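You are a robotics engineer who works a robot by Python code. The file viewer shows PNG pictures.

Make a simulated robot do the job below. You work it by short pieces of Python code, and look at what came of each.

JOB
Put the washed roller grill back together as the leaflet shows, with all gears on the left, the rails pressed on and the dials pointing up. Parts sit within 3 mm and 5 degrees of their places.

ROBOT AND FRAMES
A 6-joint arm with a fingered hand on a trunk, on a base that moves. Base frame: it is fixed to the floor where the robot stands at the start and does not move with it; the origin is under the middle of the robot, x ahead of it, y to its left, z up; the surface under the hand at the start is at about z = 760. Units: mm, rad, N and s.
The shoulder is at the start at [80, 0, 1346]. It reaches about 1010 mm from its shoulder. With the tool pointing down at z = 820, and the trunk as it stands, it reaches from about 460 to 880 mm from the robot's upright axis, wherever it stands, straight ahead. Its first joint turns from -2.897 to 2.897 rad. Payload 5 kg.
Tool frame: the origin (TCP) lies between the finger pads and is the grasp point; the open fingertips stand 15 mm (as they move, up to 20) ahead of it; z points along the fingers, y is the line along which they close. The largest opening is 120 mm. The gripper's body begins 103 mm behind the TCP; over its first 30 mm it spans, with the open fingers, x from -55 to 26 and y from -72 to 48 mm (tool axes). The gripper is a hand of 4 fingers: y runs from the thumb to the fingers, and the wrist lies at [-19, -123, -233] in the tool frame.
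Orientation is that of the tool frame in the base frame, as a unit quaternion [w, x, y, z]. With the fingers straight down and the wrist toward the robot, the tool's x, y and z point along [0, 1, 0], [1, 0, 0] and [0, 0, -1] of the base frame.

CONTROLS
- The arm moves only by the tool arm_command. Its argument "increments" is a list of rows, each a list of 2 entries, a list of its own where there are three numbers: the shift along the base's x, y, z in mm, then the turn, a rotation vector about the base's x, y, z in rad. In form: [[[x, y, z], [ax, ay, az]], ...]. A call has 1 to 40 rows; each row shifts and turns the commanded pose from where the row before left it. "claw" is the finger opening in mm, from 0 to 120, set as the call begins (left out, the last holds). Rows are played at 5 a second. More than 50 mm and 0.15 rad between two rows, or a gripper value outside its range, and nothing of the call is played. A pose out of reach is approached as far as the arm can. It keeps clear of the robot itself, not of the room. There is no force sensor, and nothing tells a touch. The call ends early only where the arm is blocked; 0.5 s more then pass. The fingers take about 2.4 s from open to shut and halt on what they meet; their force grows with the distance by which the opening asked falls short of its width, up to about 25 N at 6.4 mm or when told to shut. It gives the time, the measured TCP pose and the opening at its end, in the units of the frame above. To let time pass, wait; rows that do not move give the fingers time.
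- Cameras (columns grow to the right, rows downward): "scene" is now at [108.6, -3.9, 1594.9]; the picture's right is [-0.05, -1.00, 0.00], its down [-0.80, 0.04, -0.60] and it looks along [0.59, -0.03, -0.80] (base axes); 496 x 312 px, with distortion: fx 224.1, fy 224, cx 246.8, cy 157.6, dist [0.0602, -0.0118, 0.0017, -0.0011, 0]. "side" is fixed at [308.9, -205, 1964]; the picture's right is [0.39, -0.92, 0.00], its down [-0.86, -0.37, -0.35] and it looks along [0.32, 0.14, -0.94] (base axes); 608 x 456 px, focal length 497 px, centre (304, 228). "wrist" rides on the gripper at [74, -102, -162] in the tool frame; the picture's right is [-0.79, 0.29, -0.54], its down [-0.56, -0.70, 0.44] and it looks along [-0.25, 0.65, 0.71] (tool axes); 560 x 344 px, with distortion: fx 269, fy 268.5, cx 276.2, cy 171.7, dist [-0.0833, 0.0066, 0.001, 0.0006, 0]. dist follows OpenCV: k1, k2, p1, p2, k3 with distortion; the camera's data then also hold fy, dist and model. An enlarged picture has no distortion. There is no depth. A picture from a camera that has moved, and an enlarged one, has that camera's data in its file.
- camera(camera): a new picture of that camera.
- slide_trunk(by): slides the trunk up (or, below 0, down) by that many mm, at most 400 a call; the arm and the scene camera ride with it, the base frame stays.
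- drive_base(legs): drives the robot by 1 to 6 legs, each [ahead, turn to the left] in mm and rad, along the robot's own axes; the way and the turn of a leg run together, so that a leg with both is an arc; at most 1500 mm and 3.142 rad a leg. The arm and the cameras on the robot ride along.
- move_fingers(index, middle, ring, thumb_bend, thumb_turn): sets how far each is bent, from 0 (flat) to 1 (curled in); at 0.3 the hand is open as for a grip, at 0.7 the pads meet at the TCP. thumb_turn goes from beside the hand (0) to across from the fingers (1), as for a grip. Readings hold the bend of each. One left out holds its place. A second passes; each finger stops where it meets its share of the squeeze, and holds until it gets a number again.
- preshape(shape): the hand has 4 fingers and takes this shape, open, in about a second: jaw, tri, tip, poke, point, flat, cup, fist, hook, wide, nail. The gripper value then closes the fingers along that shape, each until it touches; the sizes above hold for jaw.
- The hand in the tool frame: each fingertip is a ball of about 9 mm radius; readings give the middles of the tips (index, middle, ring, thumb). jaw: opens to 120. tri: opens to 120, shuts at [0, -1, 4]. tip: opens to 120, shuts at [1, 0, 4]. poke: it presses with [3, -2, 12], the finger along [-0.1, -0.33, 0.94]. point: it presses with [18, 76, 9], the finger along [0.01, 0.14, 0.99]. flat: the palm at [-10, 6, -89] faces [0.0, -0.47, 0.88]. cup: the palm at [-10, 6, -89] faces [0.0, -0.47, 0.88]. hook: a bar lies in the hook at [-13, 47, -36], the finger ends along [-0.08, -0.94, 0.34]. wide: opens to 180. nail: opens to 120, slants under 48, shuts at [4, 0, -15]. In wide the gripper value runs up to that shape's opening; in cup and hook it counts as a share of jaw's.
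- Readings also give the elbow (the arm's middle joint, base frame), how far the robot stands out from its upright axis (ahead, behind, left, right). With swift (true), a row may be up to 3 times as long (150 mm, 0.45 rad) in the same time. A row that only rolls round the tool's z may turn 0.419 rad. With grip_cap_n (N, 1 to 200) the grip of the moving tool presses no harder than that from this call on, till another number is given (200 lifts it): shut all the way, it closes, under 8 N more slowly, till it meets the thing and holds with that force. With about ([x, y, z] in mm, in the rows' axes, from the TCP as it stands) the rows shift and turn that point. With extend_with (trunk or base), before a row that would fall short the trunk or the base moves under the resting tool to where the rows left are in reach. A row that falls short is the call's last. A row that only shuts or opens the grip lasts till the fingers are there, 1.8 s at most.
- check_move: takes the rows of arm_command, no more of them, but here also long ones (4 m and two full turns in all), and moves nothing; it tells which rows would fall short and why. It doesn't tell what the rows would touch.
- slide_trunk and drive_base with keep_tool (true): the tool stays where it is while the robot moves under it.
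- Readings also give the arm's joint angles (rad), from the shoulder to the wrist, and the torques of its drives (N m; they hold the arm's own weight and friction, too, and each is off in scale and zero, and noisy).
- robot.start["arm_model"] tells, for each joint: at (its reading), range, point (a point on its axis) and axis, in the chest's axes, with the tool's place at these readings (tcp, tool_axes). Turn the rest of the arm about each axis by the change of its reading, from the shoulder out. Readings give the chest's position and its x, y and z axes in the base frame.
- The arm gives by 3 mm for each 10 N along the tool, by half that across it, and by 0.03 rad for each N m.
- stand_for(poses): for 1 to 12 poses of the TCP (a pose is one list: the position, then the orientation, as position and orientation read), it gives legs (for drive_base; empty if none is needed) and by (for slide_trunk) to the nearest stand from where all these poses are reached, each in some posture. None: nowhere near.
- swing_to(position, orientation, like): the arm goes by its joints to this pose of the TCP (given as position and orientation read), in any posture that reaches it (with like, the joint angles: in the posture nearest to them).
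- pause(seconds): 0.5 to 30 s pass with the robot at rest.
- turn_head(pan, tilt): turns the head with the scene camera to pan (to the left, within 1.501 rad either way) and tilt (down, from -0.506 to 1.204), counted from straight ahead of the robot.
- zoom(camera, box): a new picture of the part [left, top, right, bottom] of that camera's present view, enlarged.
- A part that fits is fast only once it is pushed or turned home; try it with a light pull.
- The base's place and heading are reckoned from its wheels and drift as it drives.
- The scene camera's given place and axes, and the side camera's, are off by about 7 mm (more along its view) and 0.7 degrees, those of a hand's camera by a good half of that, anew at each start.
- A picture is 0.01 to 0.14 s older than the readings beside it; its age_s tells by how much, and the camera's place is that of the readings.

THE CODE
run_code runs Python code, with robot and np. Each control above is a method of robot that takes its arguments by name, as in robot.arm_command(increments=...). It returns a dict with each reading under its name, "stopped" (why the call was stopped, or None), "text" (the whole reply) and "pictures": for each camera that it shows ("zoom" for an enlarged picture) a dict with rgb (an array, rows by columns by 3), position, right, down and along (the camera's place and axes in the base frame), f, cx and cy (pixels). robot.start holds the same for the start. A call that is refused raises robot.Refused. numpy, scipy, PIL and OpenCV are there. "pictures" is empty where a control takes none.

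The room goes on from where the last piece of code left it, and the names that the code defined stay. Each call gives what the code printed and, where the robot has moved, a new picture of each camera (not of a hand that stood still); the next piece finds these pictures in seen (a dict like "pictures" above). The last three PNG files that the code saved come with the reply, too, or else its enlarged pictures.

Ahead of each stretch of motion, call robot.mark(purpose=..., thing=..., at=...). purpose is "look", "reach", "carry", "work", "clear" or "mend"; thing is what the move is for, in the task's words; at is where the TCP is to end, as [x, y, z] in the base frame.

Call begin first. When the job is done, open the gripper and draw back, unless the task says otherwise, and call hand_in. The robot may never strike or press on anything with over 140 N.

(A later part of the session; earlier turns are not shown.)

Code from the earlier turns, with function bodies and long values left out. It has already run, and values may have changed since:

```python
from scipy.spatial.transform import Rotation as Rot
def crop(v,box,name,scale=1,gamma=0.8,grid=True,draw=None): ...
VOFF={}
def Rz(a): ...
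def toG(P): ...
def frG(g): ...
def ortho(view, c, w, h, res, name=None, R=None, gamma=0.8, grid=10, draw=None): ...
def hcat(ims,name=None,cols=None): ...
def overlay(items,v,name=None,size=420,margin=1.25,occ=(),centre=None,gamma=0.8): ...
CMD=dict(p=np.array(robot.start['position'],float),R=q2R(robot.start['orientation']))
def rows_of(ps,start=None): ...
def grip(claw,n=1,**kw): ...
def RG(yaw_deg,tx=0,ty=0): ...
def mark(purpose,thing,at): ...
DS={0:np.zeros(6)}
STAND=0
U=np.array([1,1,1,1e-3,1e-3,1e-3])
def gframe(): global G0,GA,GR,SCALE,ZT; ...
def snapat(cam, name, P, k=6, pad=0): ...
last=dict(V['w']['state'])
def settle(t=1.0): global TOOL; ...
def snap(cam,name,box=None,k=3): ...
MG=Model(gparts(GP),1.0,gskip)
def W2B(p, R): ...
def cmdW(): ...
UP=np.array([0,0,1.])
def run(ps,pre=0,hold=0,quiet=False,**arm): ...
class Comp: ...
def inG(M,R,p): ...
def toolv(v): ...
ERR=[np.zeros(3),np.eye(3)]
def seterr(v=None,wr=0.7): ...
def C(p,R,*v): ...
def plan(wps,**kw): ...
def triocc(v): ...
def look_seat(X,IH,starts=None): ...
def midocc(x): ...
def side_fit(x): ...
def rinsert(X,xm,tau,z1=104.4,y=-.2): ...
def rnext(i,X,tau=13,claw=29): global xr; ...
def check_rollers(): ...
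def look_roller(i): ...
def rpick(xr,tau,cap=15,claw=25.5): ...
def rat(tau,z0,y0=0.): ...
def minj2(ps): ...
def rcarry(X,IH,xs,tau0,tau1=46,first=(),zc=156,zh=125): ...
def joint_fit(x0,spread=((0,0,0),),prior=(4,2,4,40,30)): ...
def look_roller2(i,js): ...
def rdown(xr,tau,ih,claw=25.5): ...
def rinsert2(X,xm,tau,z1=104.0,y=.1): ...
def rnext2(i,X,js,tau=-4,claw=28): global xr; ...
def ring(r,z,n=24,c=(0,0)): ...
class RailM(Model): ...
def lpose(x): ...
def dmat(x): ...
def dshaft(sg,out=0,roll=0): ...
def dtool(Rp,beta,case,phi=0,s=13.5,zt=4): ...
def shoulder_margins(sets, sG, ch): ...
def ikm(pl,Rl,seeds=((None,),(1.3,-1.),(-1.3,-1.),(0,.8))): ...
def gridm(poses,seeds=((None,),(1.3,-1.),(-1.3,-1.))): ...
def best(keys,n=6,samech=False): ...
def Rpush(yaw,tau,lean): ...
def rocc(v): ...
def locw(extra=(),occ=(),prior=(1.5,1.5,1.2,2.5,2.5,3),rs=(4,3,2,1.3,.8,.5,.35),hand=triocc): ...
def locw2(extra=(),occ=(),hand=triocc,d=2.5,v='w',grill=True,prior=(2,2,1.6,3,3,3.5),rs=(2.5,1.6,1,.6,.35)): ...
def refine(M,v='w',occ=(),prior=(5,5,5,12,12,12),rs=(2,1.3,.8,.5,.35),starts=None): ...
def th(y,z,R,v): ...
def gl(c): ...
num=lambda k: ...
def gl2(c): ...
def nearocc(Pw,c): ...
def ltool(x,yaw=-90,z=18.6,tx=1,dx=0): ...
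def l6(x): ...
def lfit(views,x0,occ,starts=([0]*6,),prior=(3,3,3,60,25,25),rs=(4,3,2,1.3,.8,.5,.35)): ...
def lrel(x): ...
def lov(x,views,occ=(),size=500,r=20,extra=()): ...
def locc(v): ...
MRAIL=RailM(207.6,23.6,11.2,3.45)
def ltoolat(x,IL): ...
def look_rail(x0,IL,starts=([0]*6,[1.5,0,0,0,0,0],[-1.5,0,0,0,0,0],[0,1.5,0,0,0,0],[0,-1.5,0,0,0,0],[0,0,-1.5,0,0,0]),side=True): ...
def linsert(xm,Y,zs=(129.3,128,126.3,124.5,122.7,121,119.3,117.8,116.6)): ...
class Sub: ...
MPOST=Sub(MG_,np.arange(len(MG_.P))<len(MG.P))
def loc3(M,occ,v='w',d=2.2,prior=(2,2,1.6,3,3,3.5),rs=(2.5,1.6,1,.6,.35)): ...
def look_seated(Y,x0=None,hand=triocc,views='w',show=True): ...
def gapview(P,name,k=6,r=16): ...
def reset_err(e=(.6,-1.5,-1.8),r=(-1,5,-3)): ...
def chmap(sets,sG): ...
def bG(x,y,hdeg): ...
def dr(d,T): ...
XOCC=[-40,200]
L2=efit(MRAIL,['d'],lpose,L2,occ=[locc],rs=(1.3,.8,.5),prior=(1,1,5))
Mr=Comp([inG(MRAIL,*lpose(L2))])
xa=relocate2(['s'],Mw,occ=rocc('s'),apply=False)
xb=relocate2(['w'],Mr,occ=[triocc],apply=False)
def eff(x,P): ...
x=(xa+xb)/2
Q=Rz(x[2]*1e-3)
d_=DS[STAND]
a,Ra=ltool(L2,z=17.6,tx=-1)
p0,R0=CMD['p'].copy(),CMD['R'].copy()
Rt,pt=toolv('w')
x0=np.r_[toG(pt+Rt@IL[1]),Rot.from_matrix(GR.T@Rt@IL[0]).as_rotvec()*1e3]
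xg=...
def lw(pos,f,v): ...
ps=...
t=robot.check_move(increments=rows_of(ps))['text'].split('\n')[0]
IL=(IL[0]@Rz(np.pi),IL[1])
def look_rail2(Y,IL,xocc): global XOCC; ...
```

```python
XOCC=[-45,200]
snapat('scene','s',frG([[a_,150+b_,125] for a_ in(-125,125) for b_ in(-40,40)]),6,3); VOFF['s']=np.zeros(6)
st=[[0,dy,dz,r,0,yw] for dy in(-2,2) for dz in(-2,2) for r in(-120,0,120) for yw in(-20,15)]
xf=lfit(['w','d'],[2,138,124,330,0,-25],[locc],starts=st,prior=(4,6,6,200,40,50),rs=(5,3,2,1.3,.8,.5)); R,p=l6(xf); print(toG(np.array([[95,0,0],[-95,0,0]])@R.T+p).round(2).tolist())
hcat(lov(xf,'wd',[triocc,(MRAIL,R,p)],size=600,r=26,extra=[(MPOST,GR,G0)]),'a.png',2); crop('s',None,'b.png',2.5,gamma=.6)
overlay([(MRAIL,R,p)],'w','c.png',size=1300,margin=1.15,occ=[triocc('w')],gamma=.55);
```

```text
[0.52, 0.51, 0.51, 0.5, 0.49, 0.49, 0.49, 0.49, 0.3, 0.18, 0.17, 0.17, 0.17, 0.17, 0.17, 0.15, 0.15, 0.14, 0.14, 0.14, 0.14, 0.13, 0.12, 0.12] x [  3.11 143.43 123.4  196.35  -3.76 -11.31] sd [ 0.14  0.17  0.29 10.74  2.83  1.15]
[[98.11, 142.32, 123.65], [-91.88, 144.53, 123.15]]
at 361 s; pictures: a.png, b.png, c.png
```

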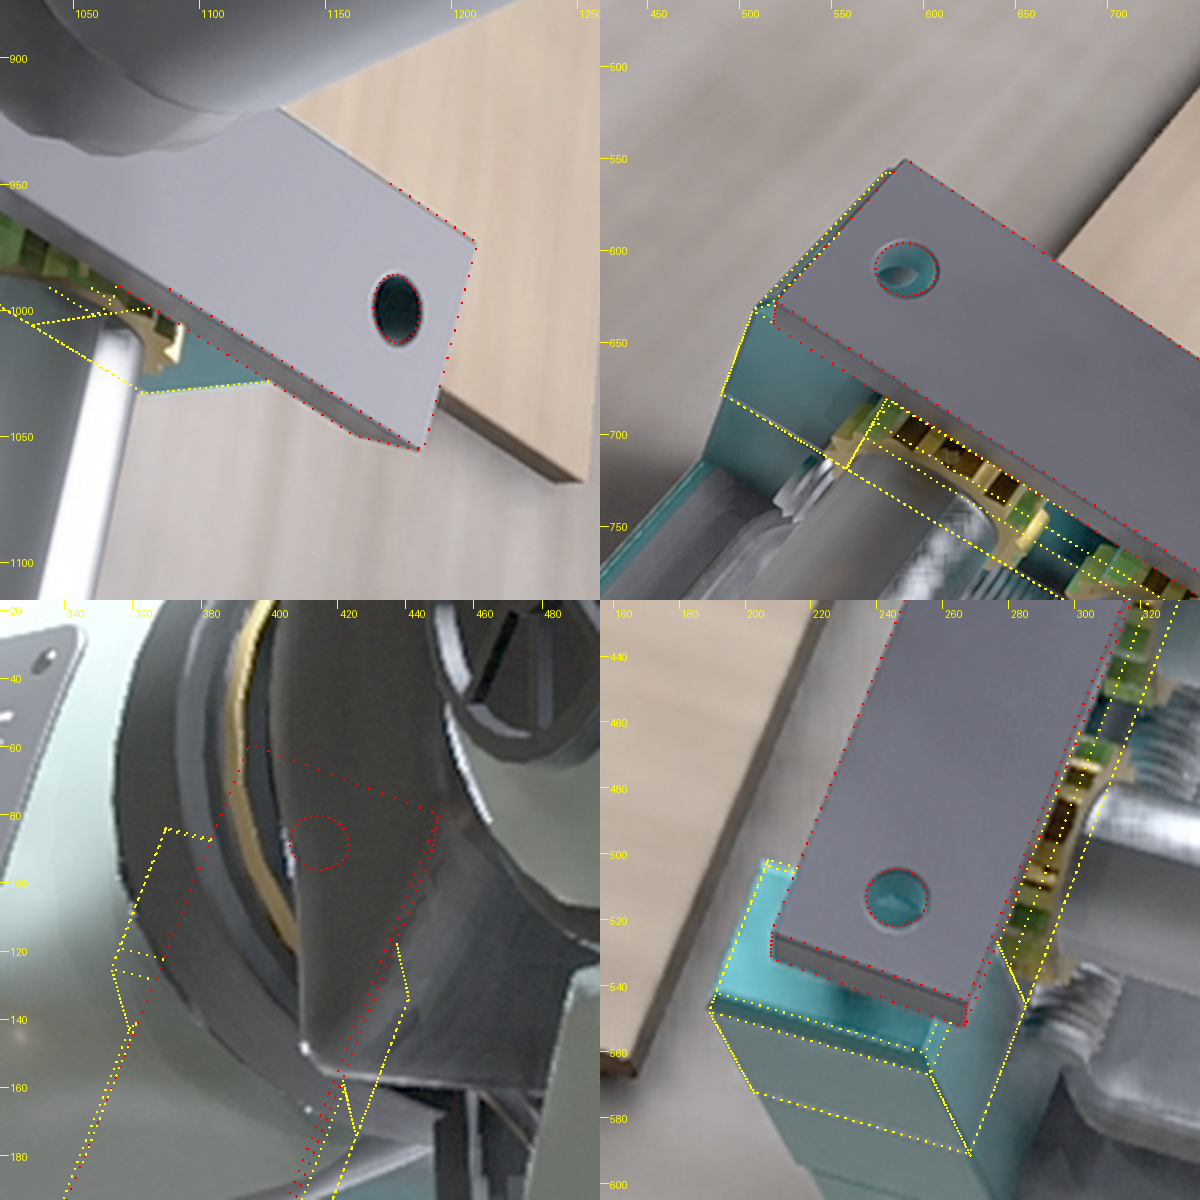

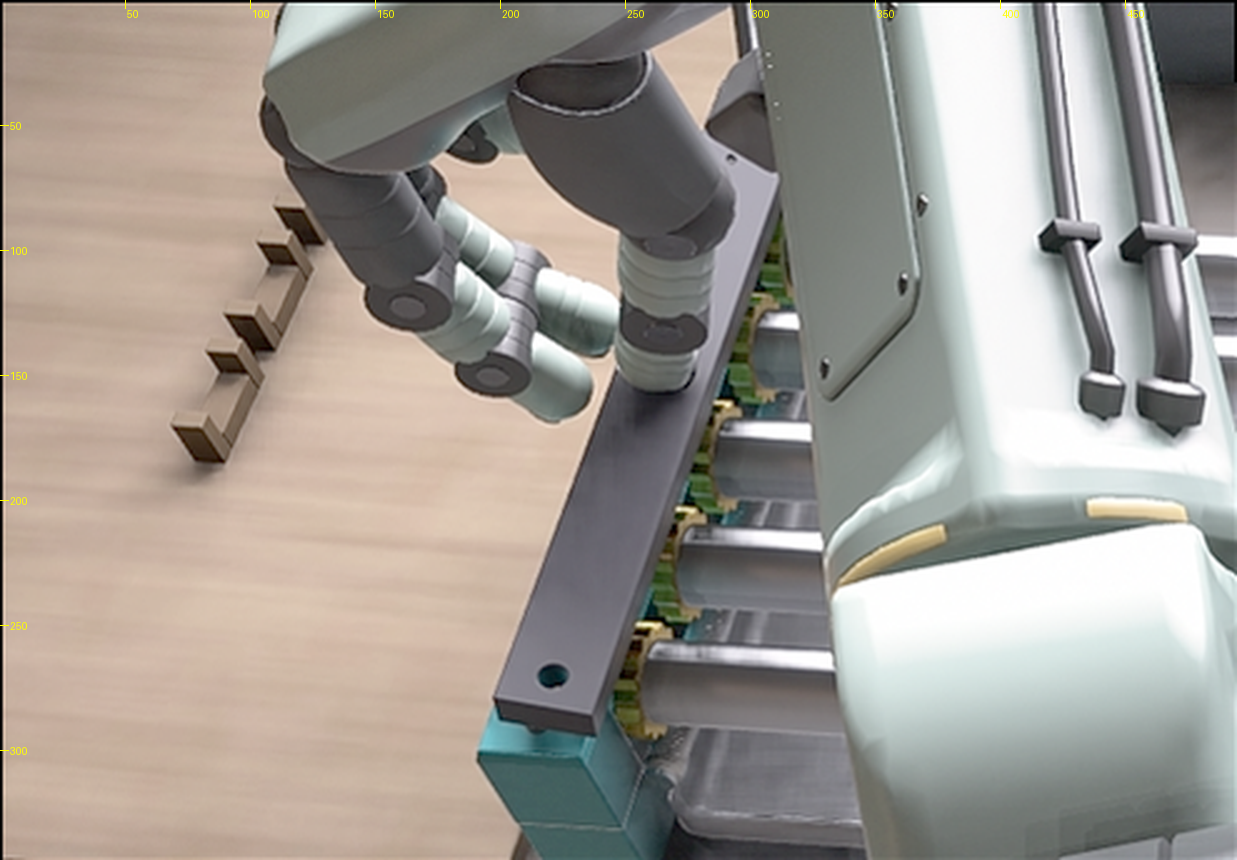

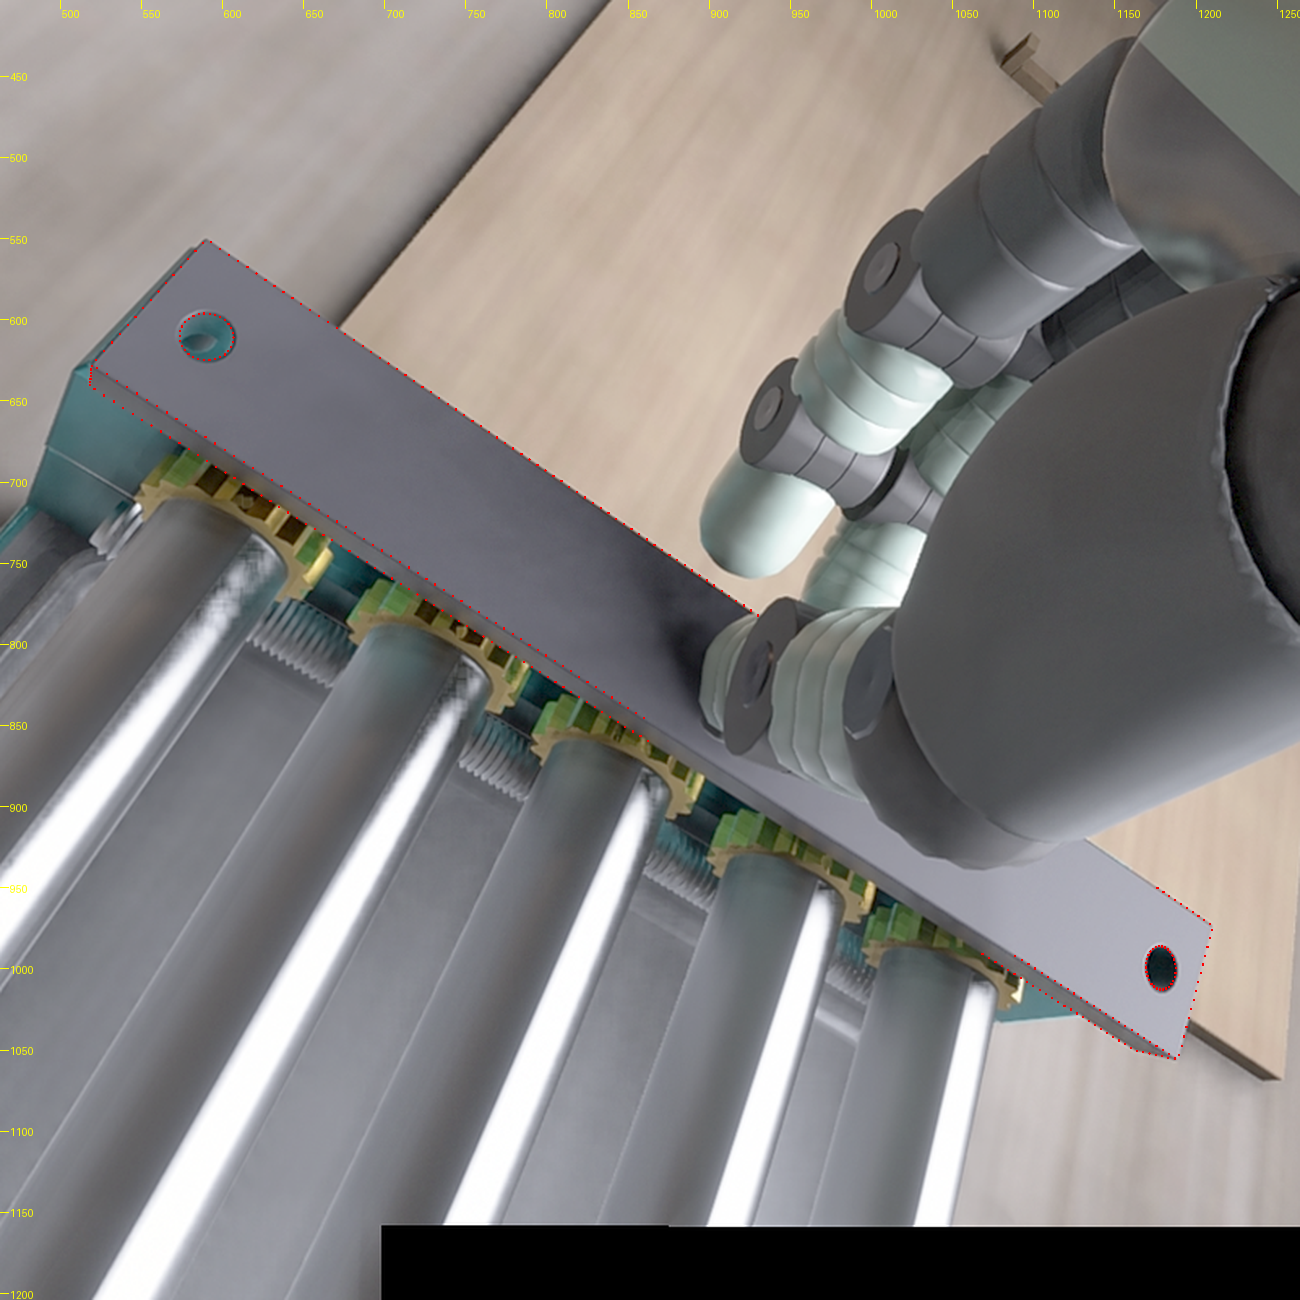

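```python
ILD=(np.array([[-1,0,0],[0,1,0],[0,0,-1.]]),np.array([15.5,-.5,11.3]))
a,Ra=ltoolat(xf,ILD); print(toG(a),Ra[:,1]@GR); mark('mend','rail',a)
ERR[0]=GR@np.array([3.2,-2.3,.3]); p0,R0=cmdW()
run([W2B(p0+z*UP,R0) for z in(3,7,9)],quiet=True)
ps=plan([C(a-19*Ra[:,2],Ra,6)],w=.06); run(ps,claw=37); settle(.8); print(last['fingertips'])
snap('wrist','w',None,3); Mx=Comp([(MG,np.eye(3),np.zeros(3)),inG(MRAIL,*l6(xf))]); loc3(Mx,[triocc]+rocc('w'),d=1.5); seterr('w')
snapat('side','d',frG([[a_,151+b_,125] for a_ in(-125,125) for b_ in(-30,30)]),6,3); VOFF['d']=VOFF['dB'].copy()
xf2=lfit(['w','d'],xf,[locc],prior=(1.5,1.5,1,20,10,15),rs=(2,1.3,.8,.5)); print(xf2-xf)
overlay([(MRAIL,*l6(xf2))],'w','a.png',size=1100,margin=1.15,occ=[triocc('w')],gamma=.55);
```

```text
[ 18.56 141.53 134.62] [0.01 0.98 0.2 ]
5 rows, least margin 0.37 at 0
t 363.8 stop None pos [705.4 136.1 917.9] G [ 20.84 135.16 153.55] err [ 3.36 -3.93  0.59] [ 2.4  -2.58 -6.75] w 36.0 chest [130.2, -315.5, 1341.8]
[[10.3, 26.5, 5.4], [-10.4, 28.1, 5.2], [-33.2, -7.4, -64.8], [-0.5, -28.2, 2.9]]
[0.21, 0.21, 0.2, 0.2, 0.18, 0.17, 0.13, 0.13] voff [ 0.19  0.25  2.17  0.51 -0.72  0.8 ] sd [0.66 0.54 0.4  2.29 2.21 1.77]
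err G [ 2.68 -2.56  1.7 ] [ 2.09 -4.59 -4.73]
[0.46] x [  3.02 143.55 123.22 208.8   -1.85 -10.78] sd [ 0.13  0.19  0.21 10.16  2.7   1.55]
[-0.09  0.13 -0.18 12.45  1.91  0.53]
at 364 s; pictures: scene, wrist, side, a.png
```

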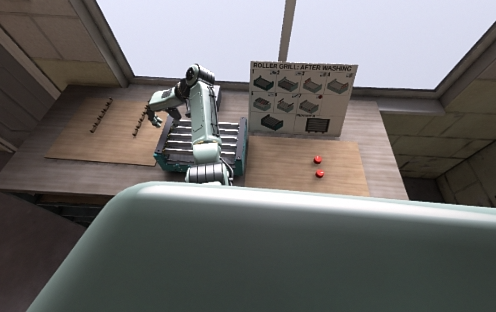

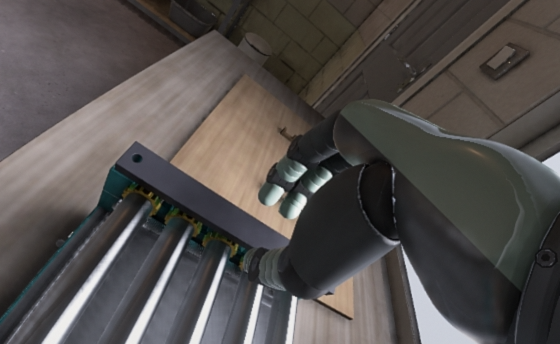

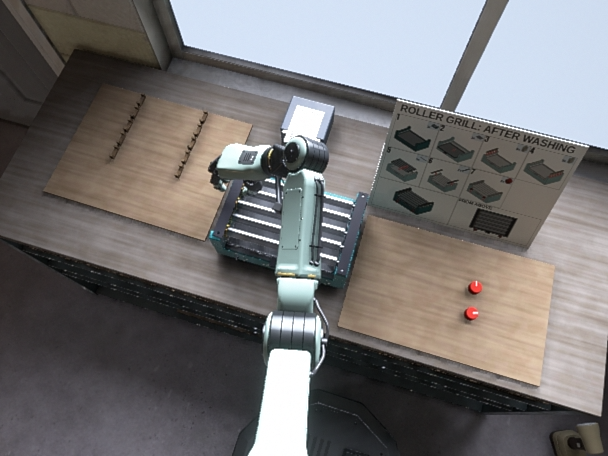

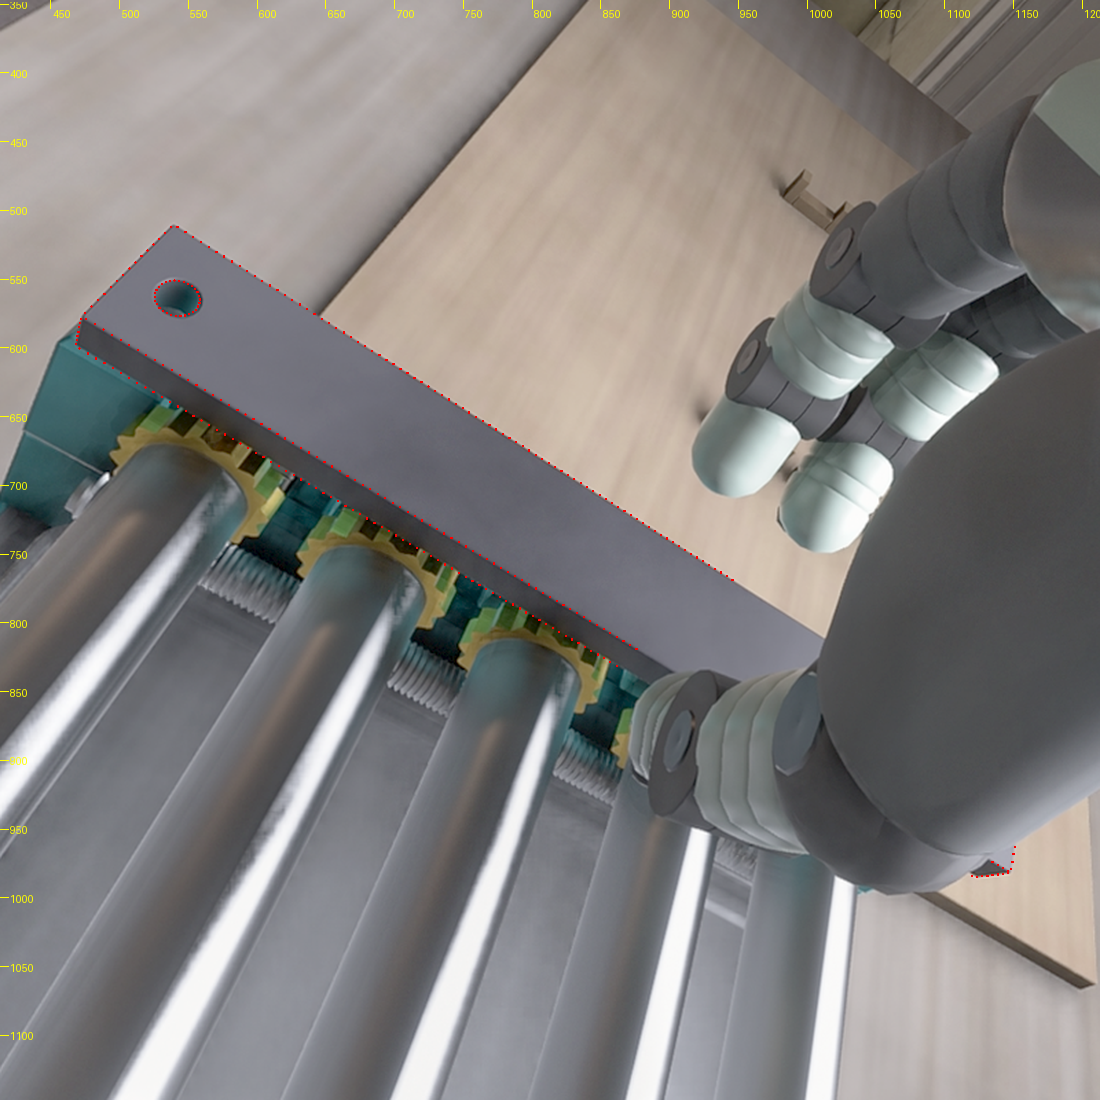

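```python
xf=(xf+xf2)/2; ILD=(np.array([[-1,0,0],[0,1,0],[0,0,-1.]]),np.array([-21,-1.,11.3]))
a,Ra=ltoolat(xf,ILD); print(toG(a)); mark('mend','rail',a); ERR[0]=GR@np.array([2.7,-2.6,1.2])
ps=plan([C(a-12*Ra[:,2],Ra,12),C(a,Ra,5)],blend=6); run(ps,quiet=True); grip(0,5,grip_cap_n=14)
IL=ILD; xj=look_rail2(151,IL,[-60,200])
```

```text
[-17.96 142.43 134.54]
7 rows, least margin 0.41 at 2
t 367.7 stop None pos [669.3 137.4 897. ] G [-14.92 140.26 132.65] err [ 3.51 -3.75 -0.69] [ 1.7  -4.31 -8.69] w 18.9 chest [130.2, -315.7, 1341.8]
[[10.5, 16.7, 4.5], [-12.1, 18.2, 4.5], [-32.9, -6.0, -76.2], [-0.5, -20.4, 3.1]] [0.64, 0.64, 1.0, 0.63, 1.0]
[0.37, 0.37, 0.35, 0.34, 0.33, 0.32, 0.32, 0.31] voff [ 0.07  0.22 -0.71 -0.36 -0.15  0.96] sd [0.64 0.61 0.69 2.73 2.45 2.07]
err G [ 2.81 -2.84  0.38] [ 1.83 -3.63 -7.68]
expected [  3.18 143.16 122.5  202.95  -3.66 -15.36]
[0.34, 0.34, 0.33, 0.33, 0.32, 0.32, 0.3] x [  3.45 143.63 121.88 201.85  -8.75  -3.63] sd [0.16 0.49 0.5  8.48 5.8  4.33]
[0.33, 0.32, 0.3] x [  3.53 143.21 122.28 200.96  -3.07   0.99] sd [0.14 0.15 0.18 7.99 1.76 1.21]
in tool [-21.35  -0.99  11.53]
[[98.45, 143.2, 122.67], [-91.55, 144.05, 121.09]]
[[98.53, 143.28, 122.58], [-91.47, 143.15, 121.98]]
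at 368 s; pictures: scene, wrist, side, a.png
```

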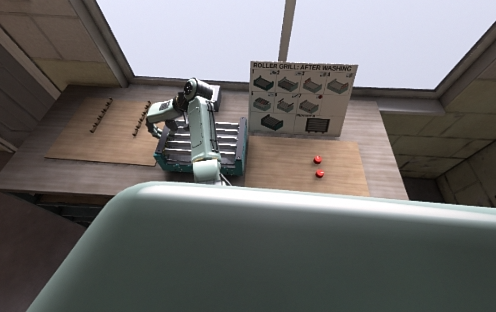

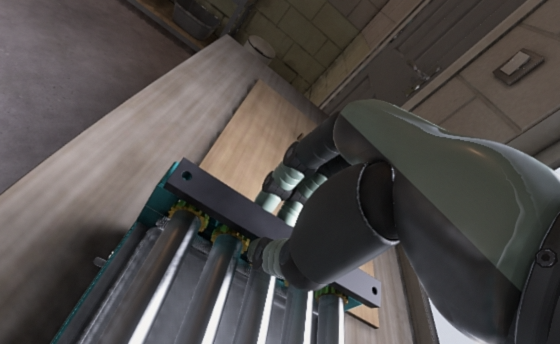

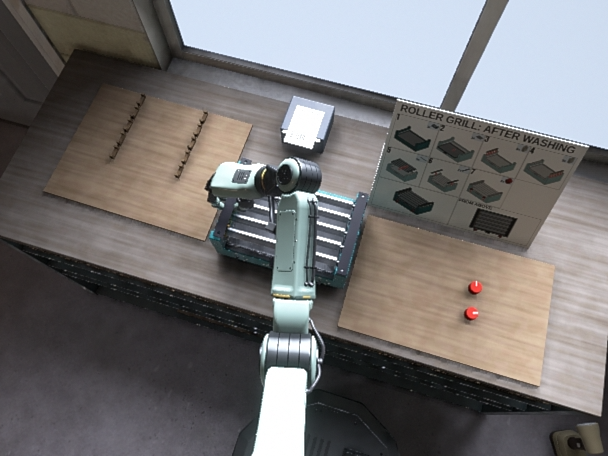

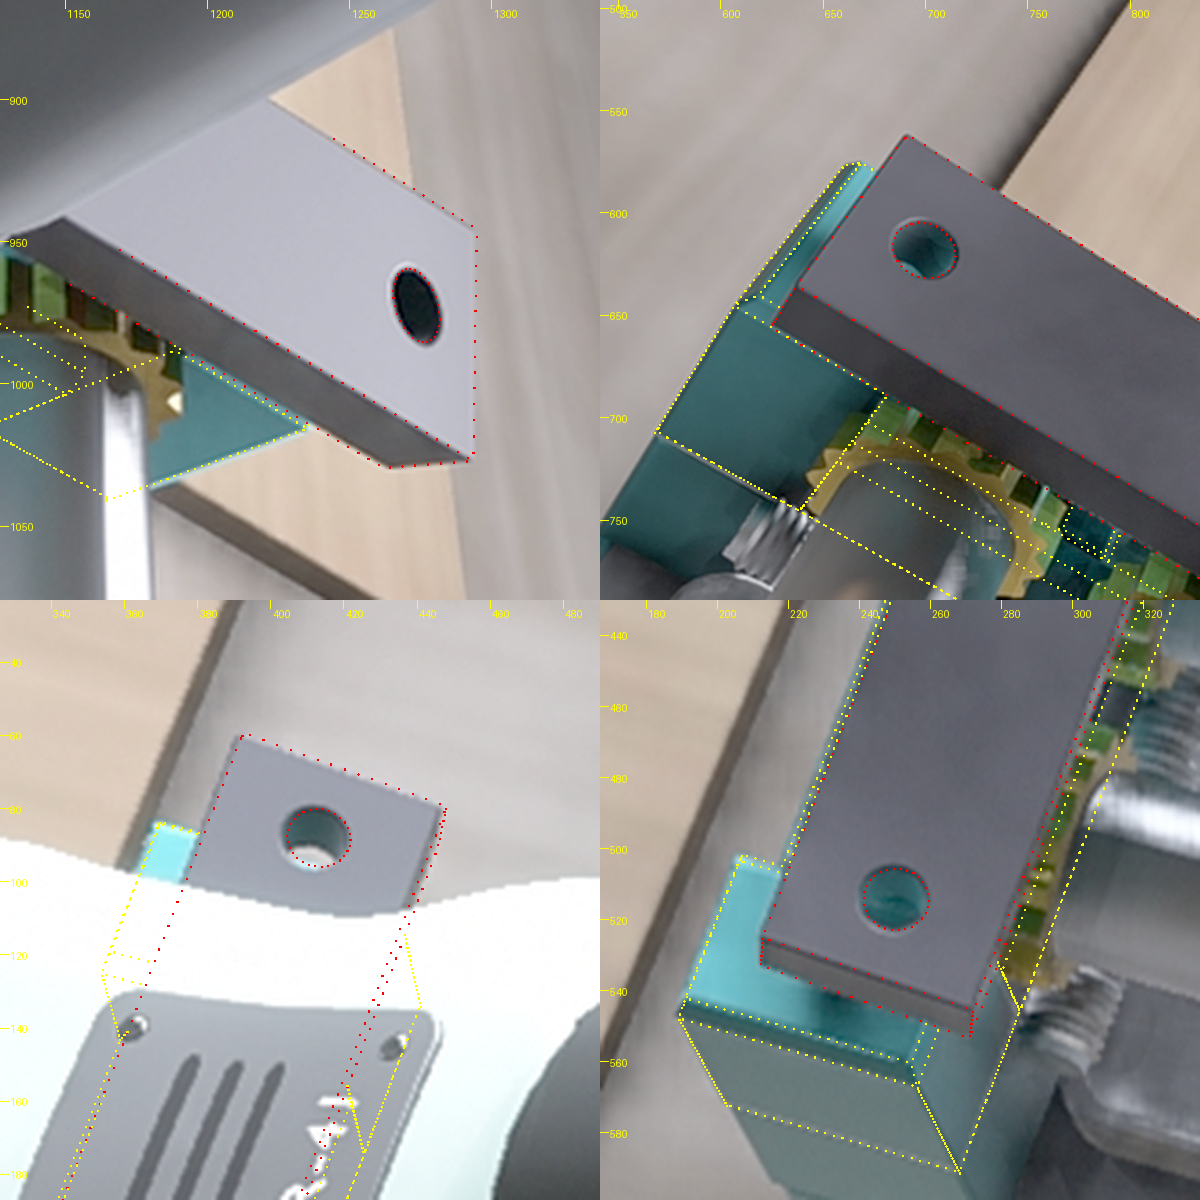

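```python
IL=lrel(xj); mark('carry','rail',ltoolat([0,151,118,0,0,0],IL)[0])
ps=[W2B(*C(*ltoolat(x,IL))) for x in([3.5,143.2,124,200,-3,1],[3.2,143.8,127,170,-2,1],[2.2,146,129,110,-1,0],[1,148.8,129.5,50,0,0],[.2,150.5,129,12,0,0],[0,151,128.5,0,0,0])]
run(ps); xj=look_rail2(151,IL,[-60,86])
```

```text
t 369.3 stop None pos [665.2 148.4 904.4] G [-17.84 151.63 140.05] err [ 3.94 -2.45  0.45] [ 7.64 -5.99 -5.97] w 18.9 chest [130.4, -315.6, 1341.8]
[0.33, 0.32, 0.3, 0.3, 0.29, 0.28, 0.27, 0.27] voff [ 0.15 -0.05 -0.44 -0.25  0.1   0.07] sd [0.57 0.56 0.51 2.57 2.26 1.19]
err G [ 3.06 -2.96  0.89] [ 6.45 -5.08 -3.54]
expected [  0.29 150.98 129.06   5.16  -2.55   1.84]
[0.37, 0.36, 0.34, 0.32, 0.32, 0.32, 0.31] x [  0.03 150.71 129.29   3.4   -3.27  -1.41] sd [0.15 0.4  0.58 8.76 6.17 3.73]
[0.32, 0.31, 0.31] x [  0.28 151.   128.87   4.57  -5.9   -3.41] sd [0.17 0.17 0.28 9.27 2.44 1.2 ]
in tool [-21.34  -0.97  11.71]
[[95.02, 150.58, 129.6], [-94.97, 150.85, 128.98]]
[[95.28, 150.68, 129.43], [-94.71, 151.33, 128.32]]
at 369 s; pictures: scene, wrist, side, a.png
```

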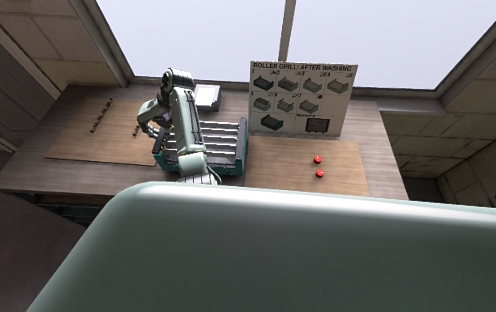

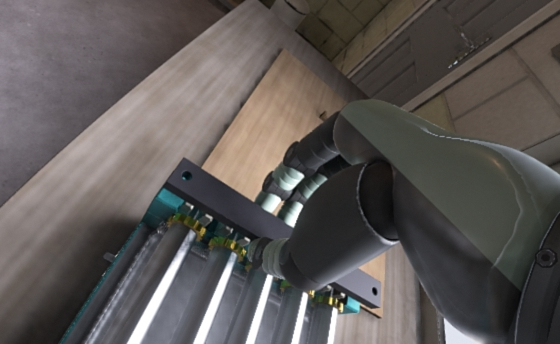

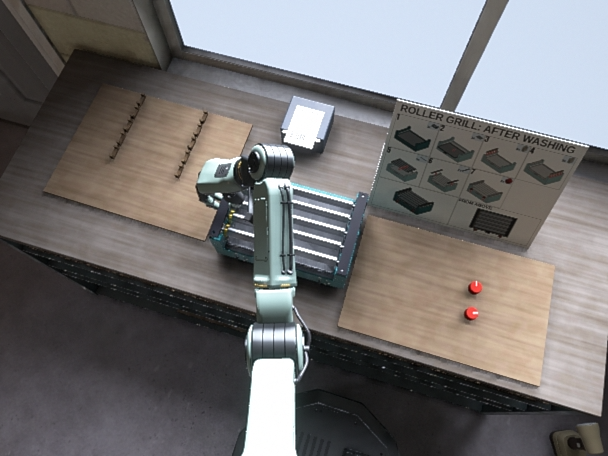

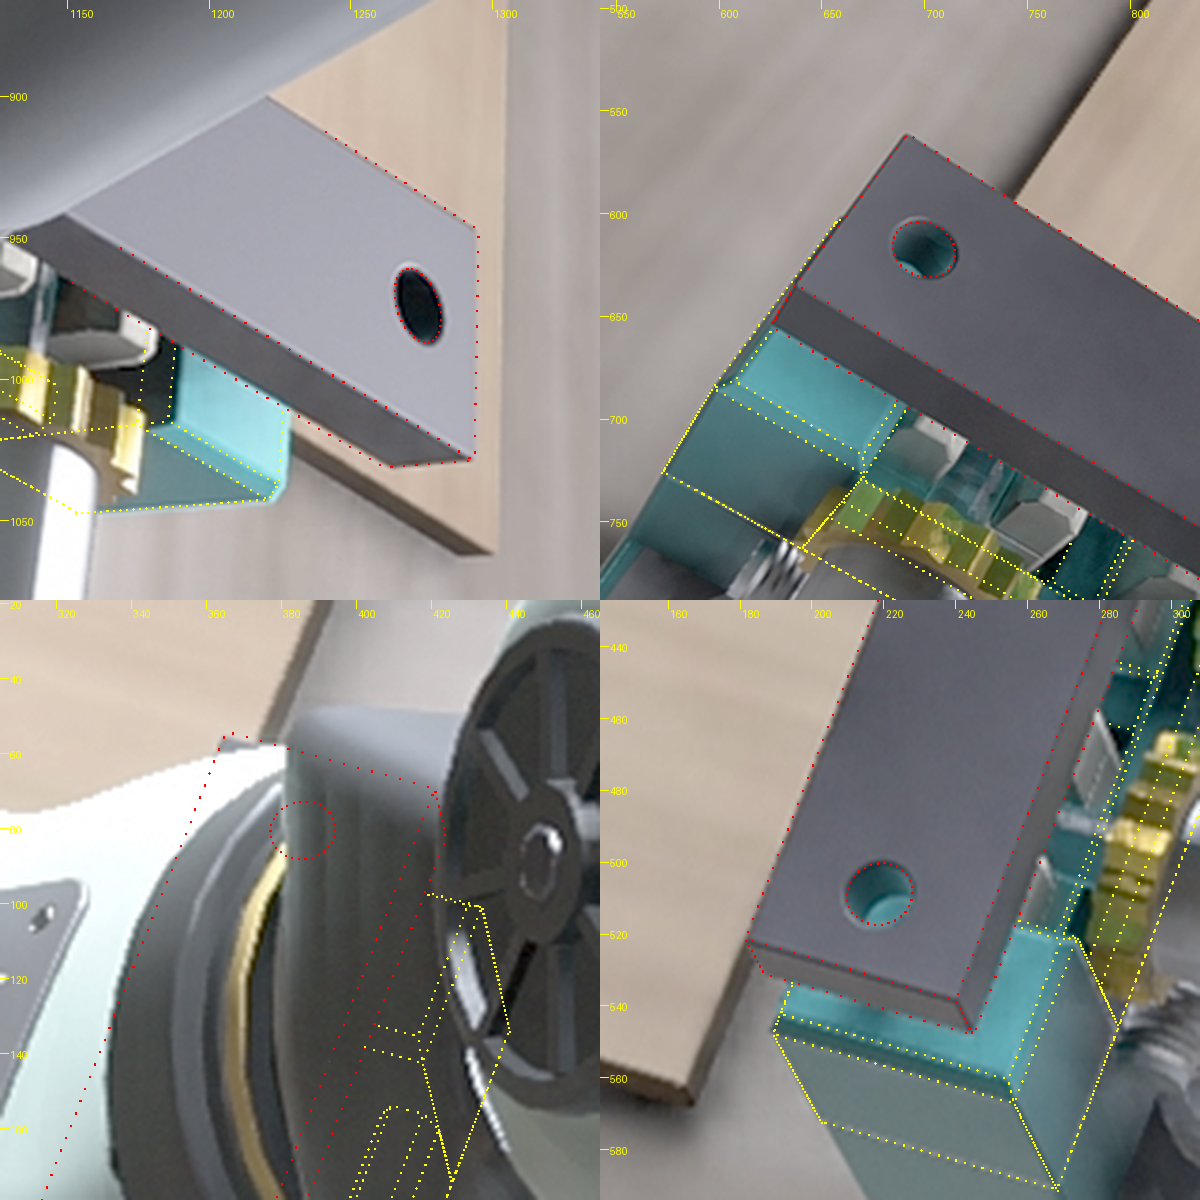

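```python
IL=linsert(xj,151,zs=(127.6,126,124.2,122.4,120.6,119.2,118.3)); xj=look_rail2(151,IL,[-60,200])
```

```text
[-0.11 -0.03 -1.21] [0.18 1.46 0.63]
t 370.9 stop None pos [665.3 149.2 894.8] G [-17.65 152.42 130.45] err [ 4.26 -1.59  1.3 ] [  7.35 -10.31  -8.31] w 18.9 chest [130.2, -315.7, 1341.8]
[[10.5, 16.7, 4.5], [-12.1, 18.2, 4.5], [-32.9, -6.0, -76.2], [-0.5, -20.4, 3.1]] [0.1, 25.74, 0.08, 8.79, 1.35, 0.89, 0.16]
[0.34, 0.33, 0.31, 0.31, 0.31, 0.31, 0.28, 0.22] voff [-0.13 -0.64  0.29 -0.09 -0.08 -0.17] sd [0.57 0.54 0.51 2.59 2.32 1.24]
err G [ 3.54 -2.59  1.38] [ 7.59 -9.64 -6.48]
expected [  0.54 151.32 118.91   4.45  -6.08  -4.01]
[0.39, 0.38, 0.38, 0.37, 0.37, 0.37, 0.37] x [  0.43 151.55 118.54   6.89 -10.68  -8.95] sd [0.14 0.35 0.52 8.74 5.63 3.39]
[0.37, 0.37, 0.35] x [  0.58 151.26 118.95   8.49  -4.83  -4.68] sd [0.14 0.18 0.25 8.5  2.22 1.22]
in tool [-21.38  -1.02  11.67]
[[95.42, 150.69, 119.56], [-94.56, 152.4, 117.53]]
[[95.58, 150.81, 119.41], [-94.42, 151.71, 118.49]]
at 371 s; pictures: scene, wrist, side, a.png
```

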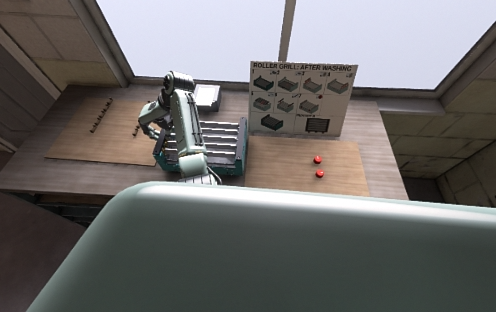

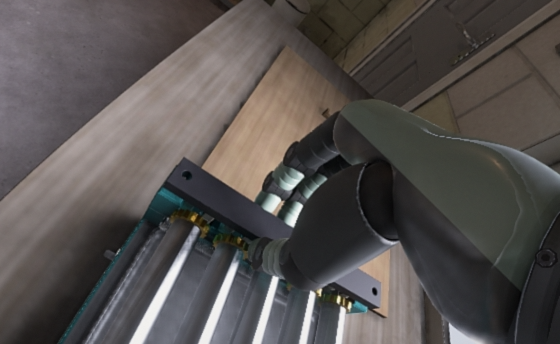

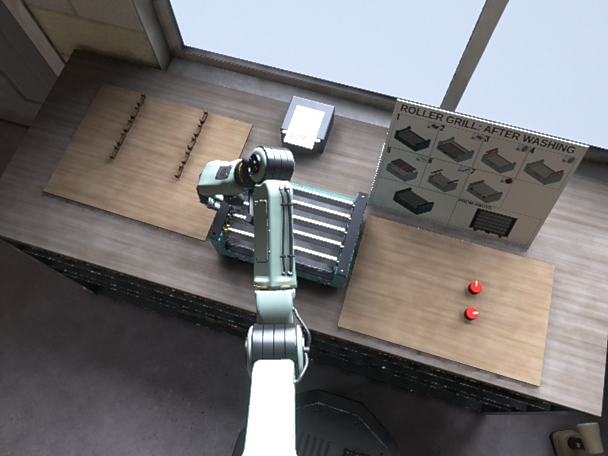

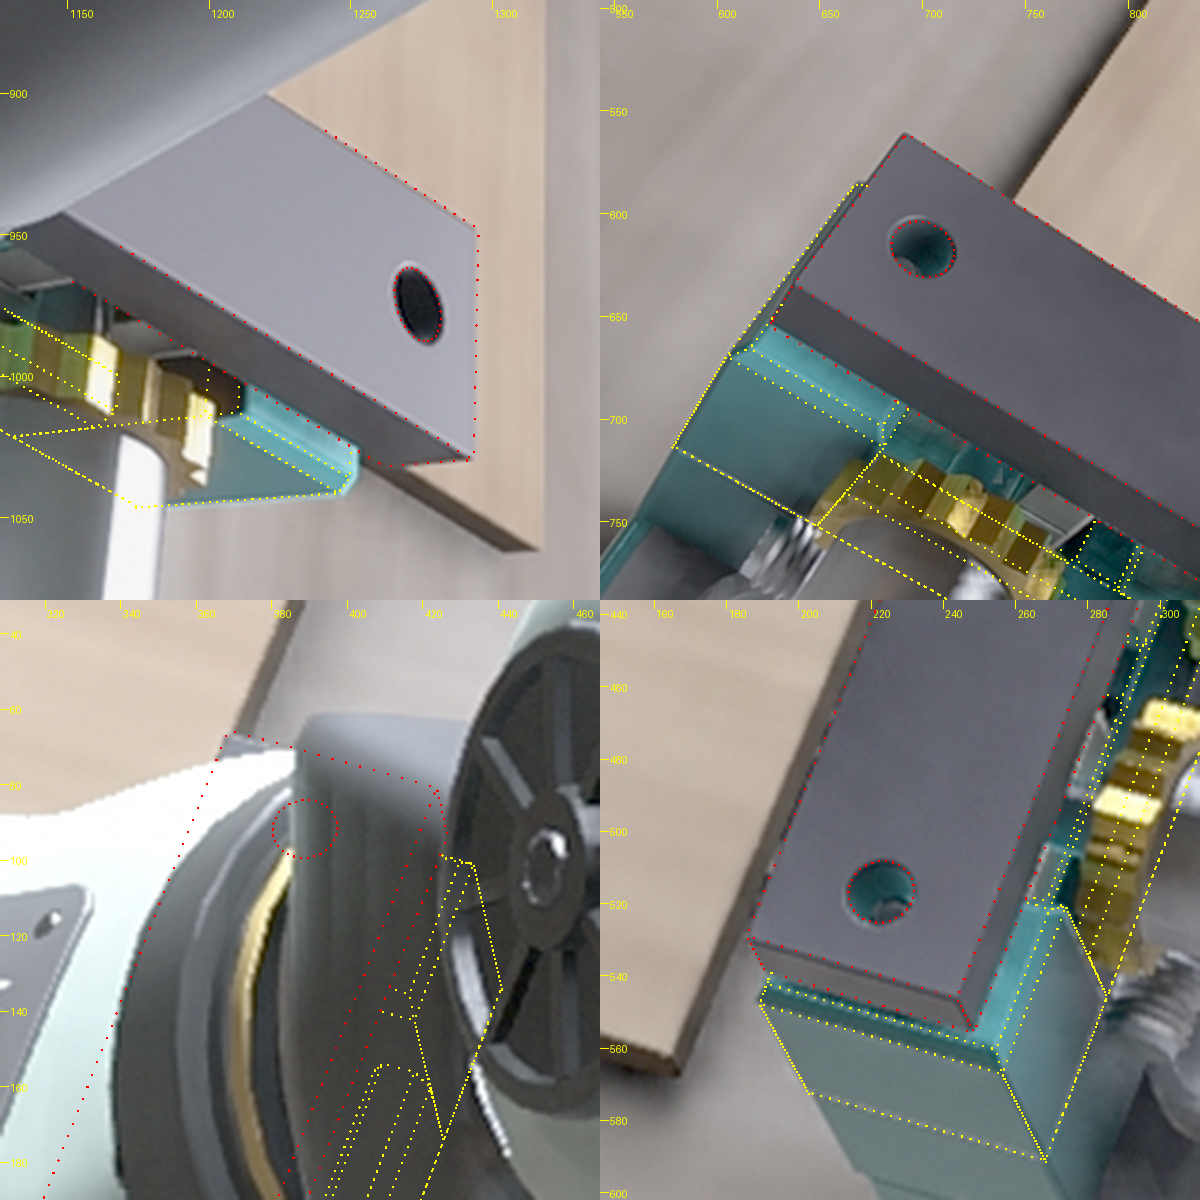

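```python
p0,R0=cmdW(); RPL=RG(90)
mark('clear','rail',p0+20*UP)
run([W2B(p0+z*UP,R0) for z in(-.8,-1.2,-1,3,12,21)],claw=31,quiet=True)
mark('reach','rail',frG([-90,151,141])); ERR[0]=GR@np.array([3.2,-2.7,.8])
ps=plan([C(frG([-89,151,149]),RPL,15)]); run(ps,claw=0,grip_cap_n=25); print(last['fingertips'])
settle(.6); T0=np.array(last['joint torques'])
def locL(x=(0,151,117,0,0,0)):
    snap('wrist','w',None,3); loc3(MPOST,[triocc,(MRAIL,*l6(np.array(x,float)))]+rocc('w')); print('TCP',toG(toolv('w')[1]))
def gapL(P,name,k=6,r=16):
    snapat('wrist',name,np.array([P+GR@[a_,b_,c] for a_ in(-r,r) for b_ in(-r,r) for c in(-r,r)]),k,3); VOFF[name]=VOFF['w'].copy()
    return ortho(name,P,40,26,15,None,R=GR@np.array([[0,-1,0],[0,0,-1],[1,0,0.]]),gamma=.5,grid=5)
QN=frG([-94,138,115.5]); QF=frG([94,138,115.5])
locL(); seterr('w'); g0=[gapL(QN,'g1'),gapL(QF,'g2')]
mark('work','rail',frG([-90,151,140]))
run([W2B(*C(frG([-90,151,z]),RPL)) for z in(145,142.5,140,137,134,131,128.5,126.5,126)]); print(last['fingertips'],np.array(last['joint torques'])-T0)
settle(.3); locL((0,151,115.5,0,0,0)); g1=[gapL(QN,'g3'),gapL(QF,'g4')]; hcat(g0+g1,'a.png',2);
```

```text
6 rows, least margin 0.23 at 5
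t 375.1 stop None pos [598.1 139.9 911.9] G [-85.46 150.25 147.55] err [ 4.36 -2.39 -0.65] [  6.21 -10.15  -5.33] w 0.0 chest [130.3, -315.7, 1341.8]
[[11.5, 8.2, 4.7], [-11.0, 5.8, 5.4], [-33.2, -8.0, -66.1], [-0.1, -7.8, 4.8]]
[0.33, 0.31, 0.31, 0.3, 0.29, 0.24, 0.21, 0.17] voff [0.34 0.54 0.26 0.39 0.83 0.33] sd [0.48 0.67 0.68 2.64 2.19 1.03]
TCP [-89.67 151.61 148.34]
err G [ 2.53 -2.09  0.14] [  3.99 -10.46  -4.18]
t 377.1 stop None pos [597.  139.8 905.7] G [-86.57 150.27 141.35] err [ 3.52 -1.84 15.49] [17.65 -8.23  0.33] w 0.0 chest [127.2, -317.1, 1341.3]
[[12.5, 5.0, 3.9], [-14.6, -2.0, 0.6], [-32.8, -5.9, -76.5], [0.0, -0.4, 1.1]] [  1.89 -15.02   0.31  -9.59  -3.94  -1.4   -0.67]
[0.32, 0.31, 0.31, 0.31, 0.3, 0.25, 0.23, 0.19] voff [-1.05 -1.06  0.64 -0.19  0.21 -1.5 ] sd [0.51 0.66 0.71 2.69 2.33 1.08]
TCP [-89.28 152.69 142.07]
at 377 s; pictures: scene, wrist, side, a.png
```

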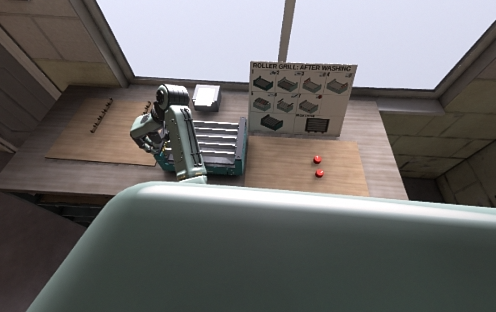

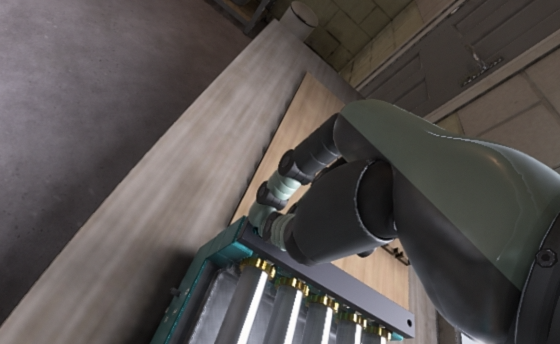

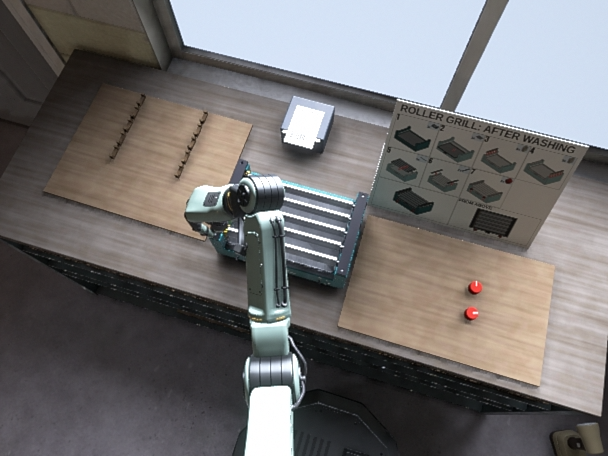

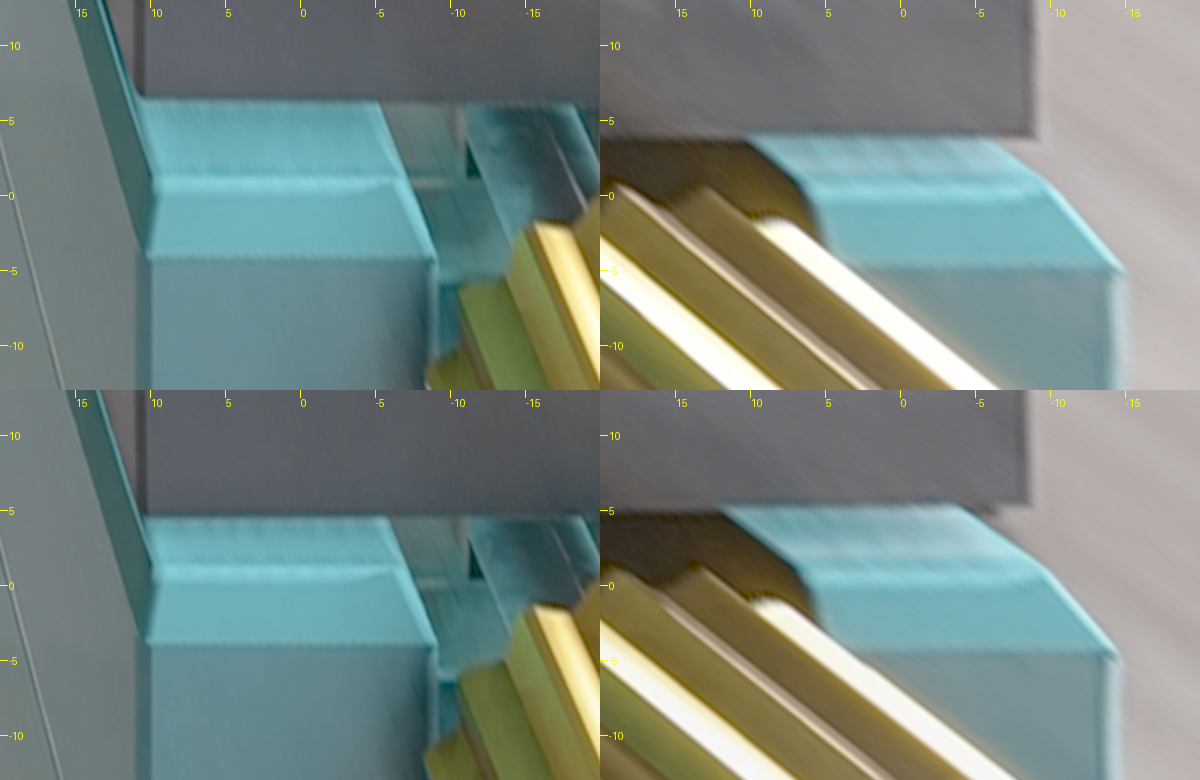

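```python
RPF=RG(72); mark('reach','rail',frG([89,151,141]))
ps=plan([C(frG([-89,151,152]),RPL,12),C(frG([88,151,152]),RPF,38),C(frG([89,151,146]),RPF,8)],blend=10); run(ps,quiet=True); T0=np.array(last['joint torques'])
mark('work','rail',frG([89,151,140]))
run([W2B(*C(frG([89,151,z]),RPF)) for z in(143,140,137,134,131,128,125.5,123.5,123)]); print(last['fingertips'],np.array(last['joint torques'])-T0)
settle(.3); locL((0,151,115.5,0,0,0)); g2=[gapL(QN,'g3'),gapL(QF,'g4')]; hcat(g1+g2,'a.png',2);
```

```text
9 rows, least margin 0.25 at 1
t 381.3 stop None pos [775.  159.2 905.2] G [ 92.49 150.8  140.85] err [ 3.51 -1.17 17.99] [ 20.83 -14.8    0.07] w 0.0 chest [126.5, -318.3, 1341.7]
[[12.6, 6.1, 4.4], [-14.6, -2.0, 0.6], [-32.8, -5.9, -76.5], [-1.0, 0.8, 1.3]] [  2.72 -15.26   0.03  -9.62  -4.05  -0.04  -0.68]
[0.24, 0.21, 0.21, 0.19, 0.19, 0.18, 0.17, 0.15] voff [ 0.42 -0.23  0.38  0.33 -0.24  0.08] sd [0.68 0.66 0.87 2.75 2.74 1.33]
TCP [ 89.54 153.   141.33]
at 381 s; pictures: scene, wrist, side, a.png
```

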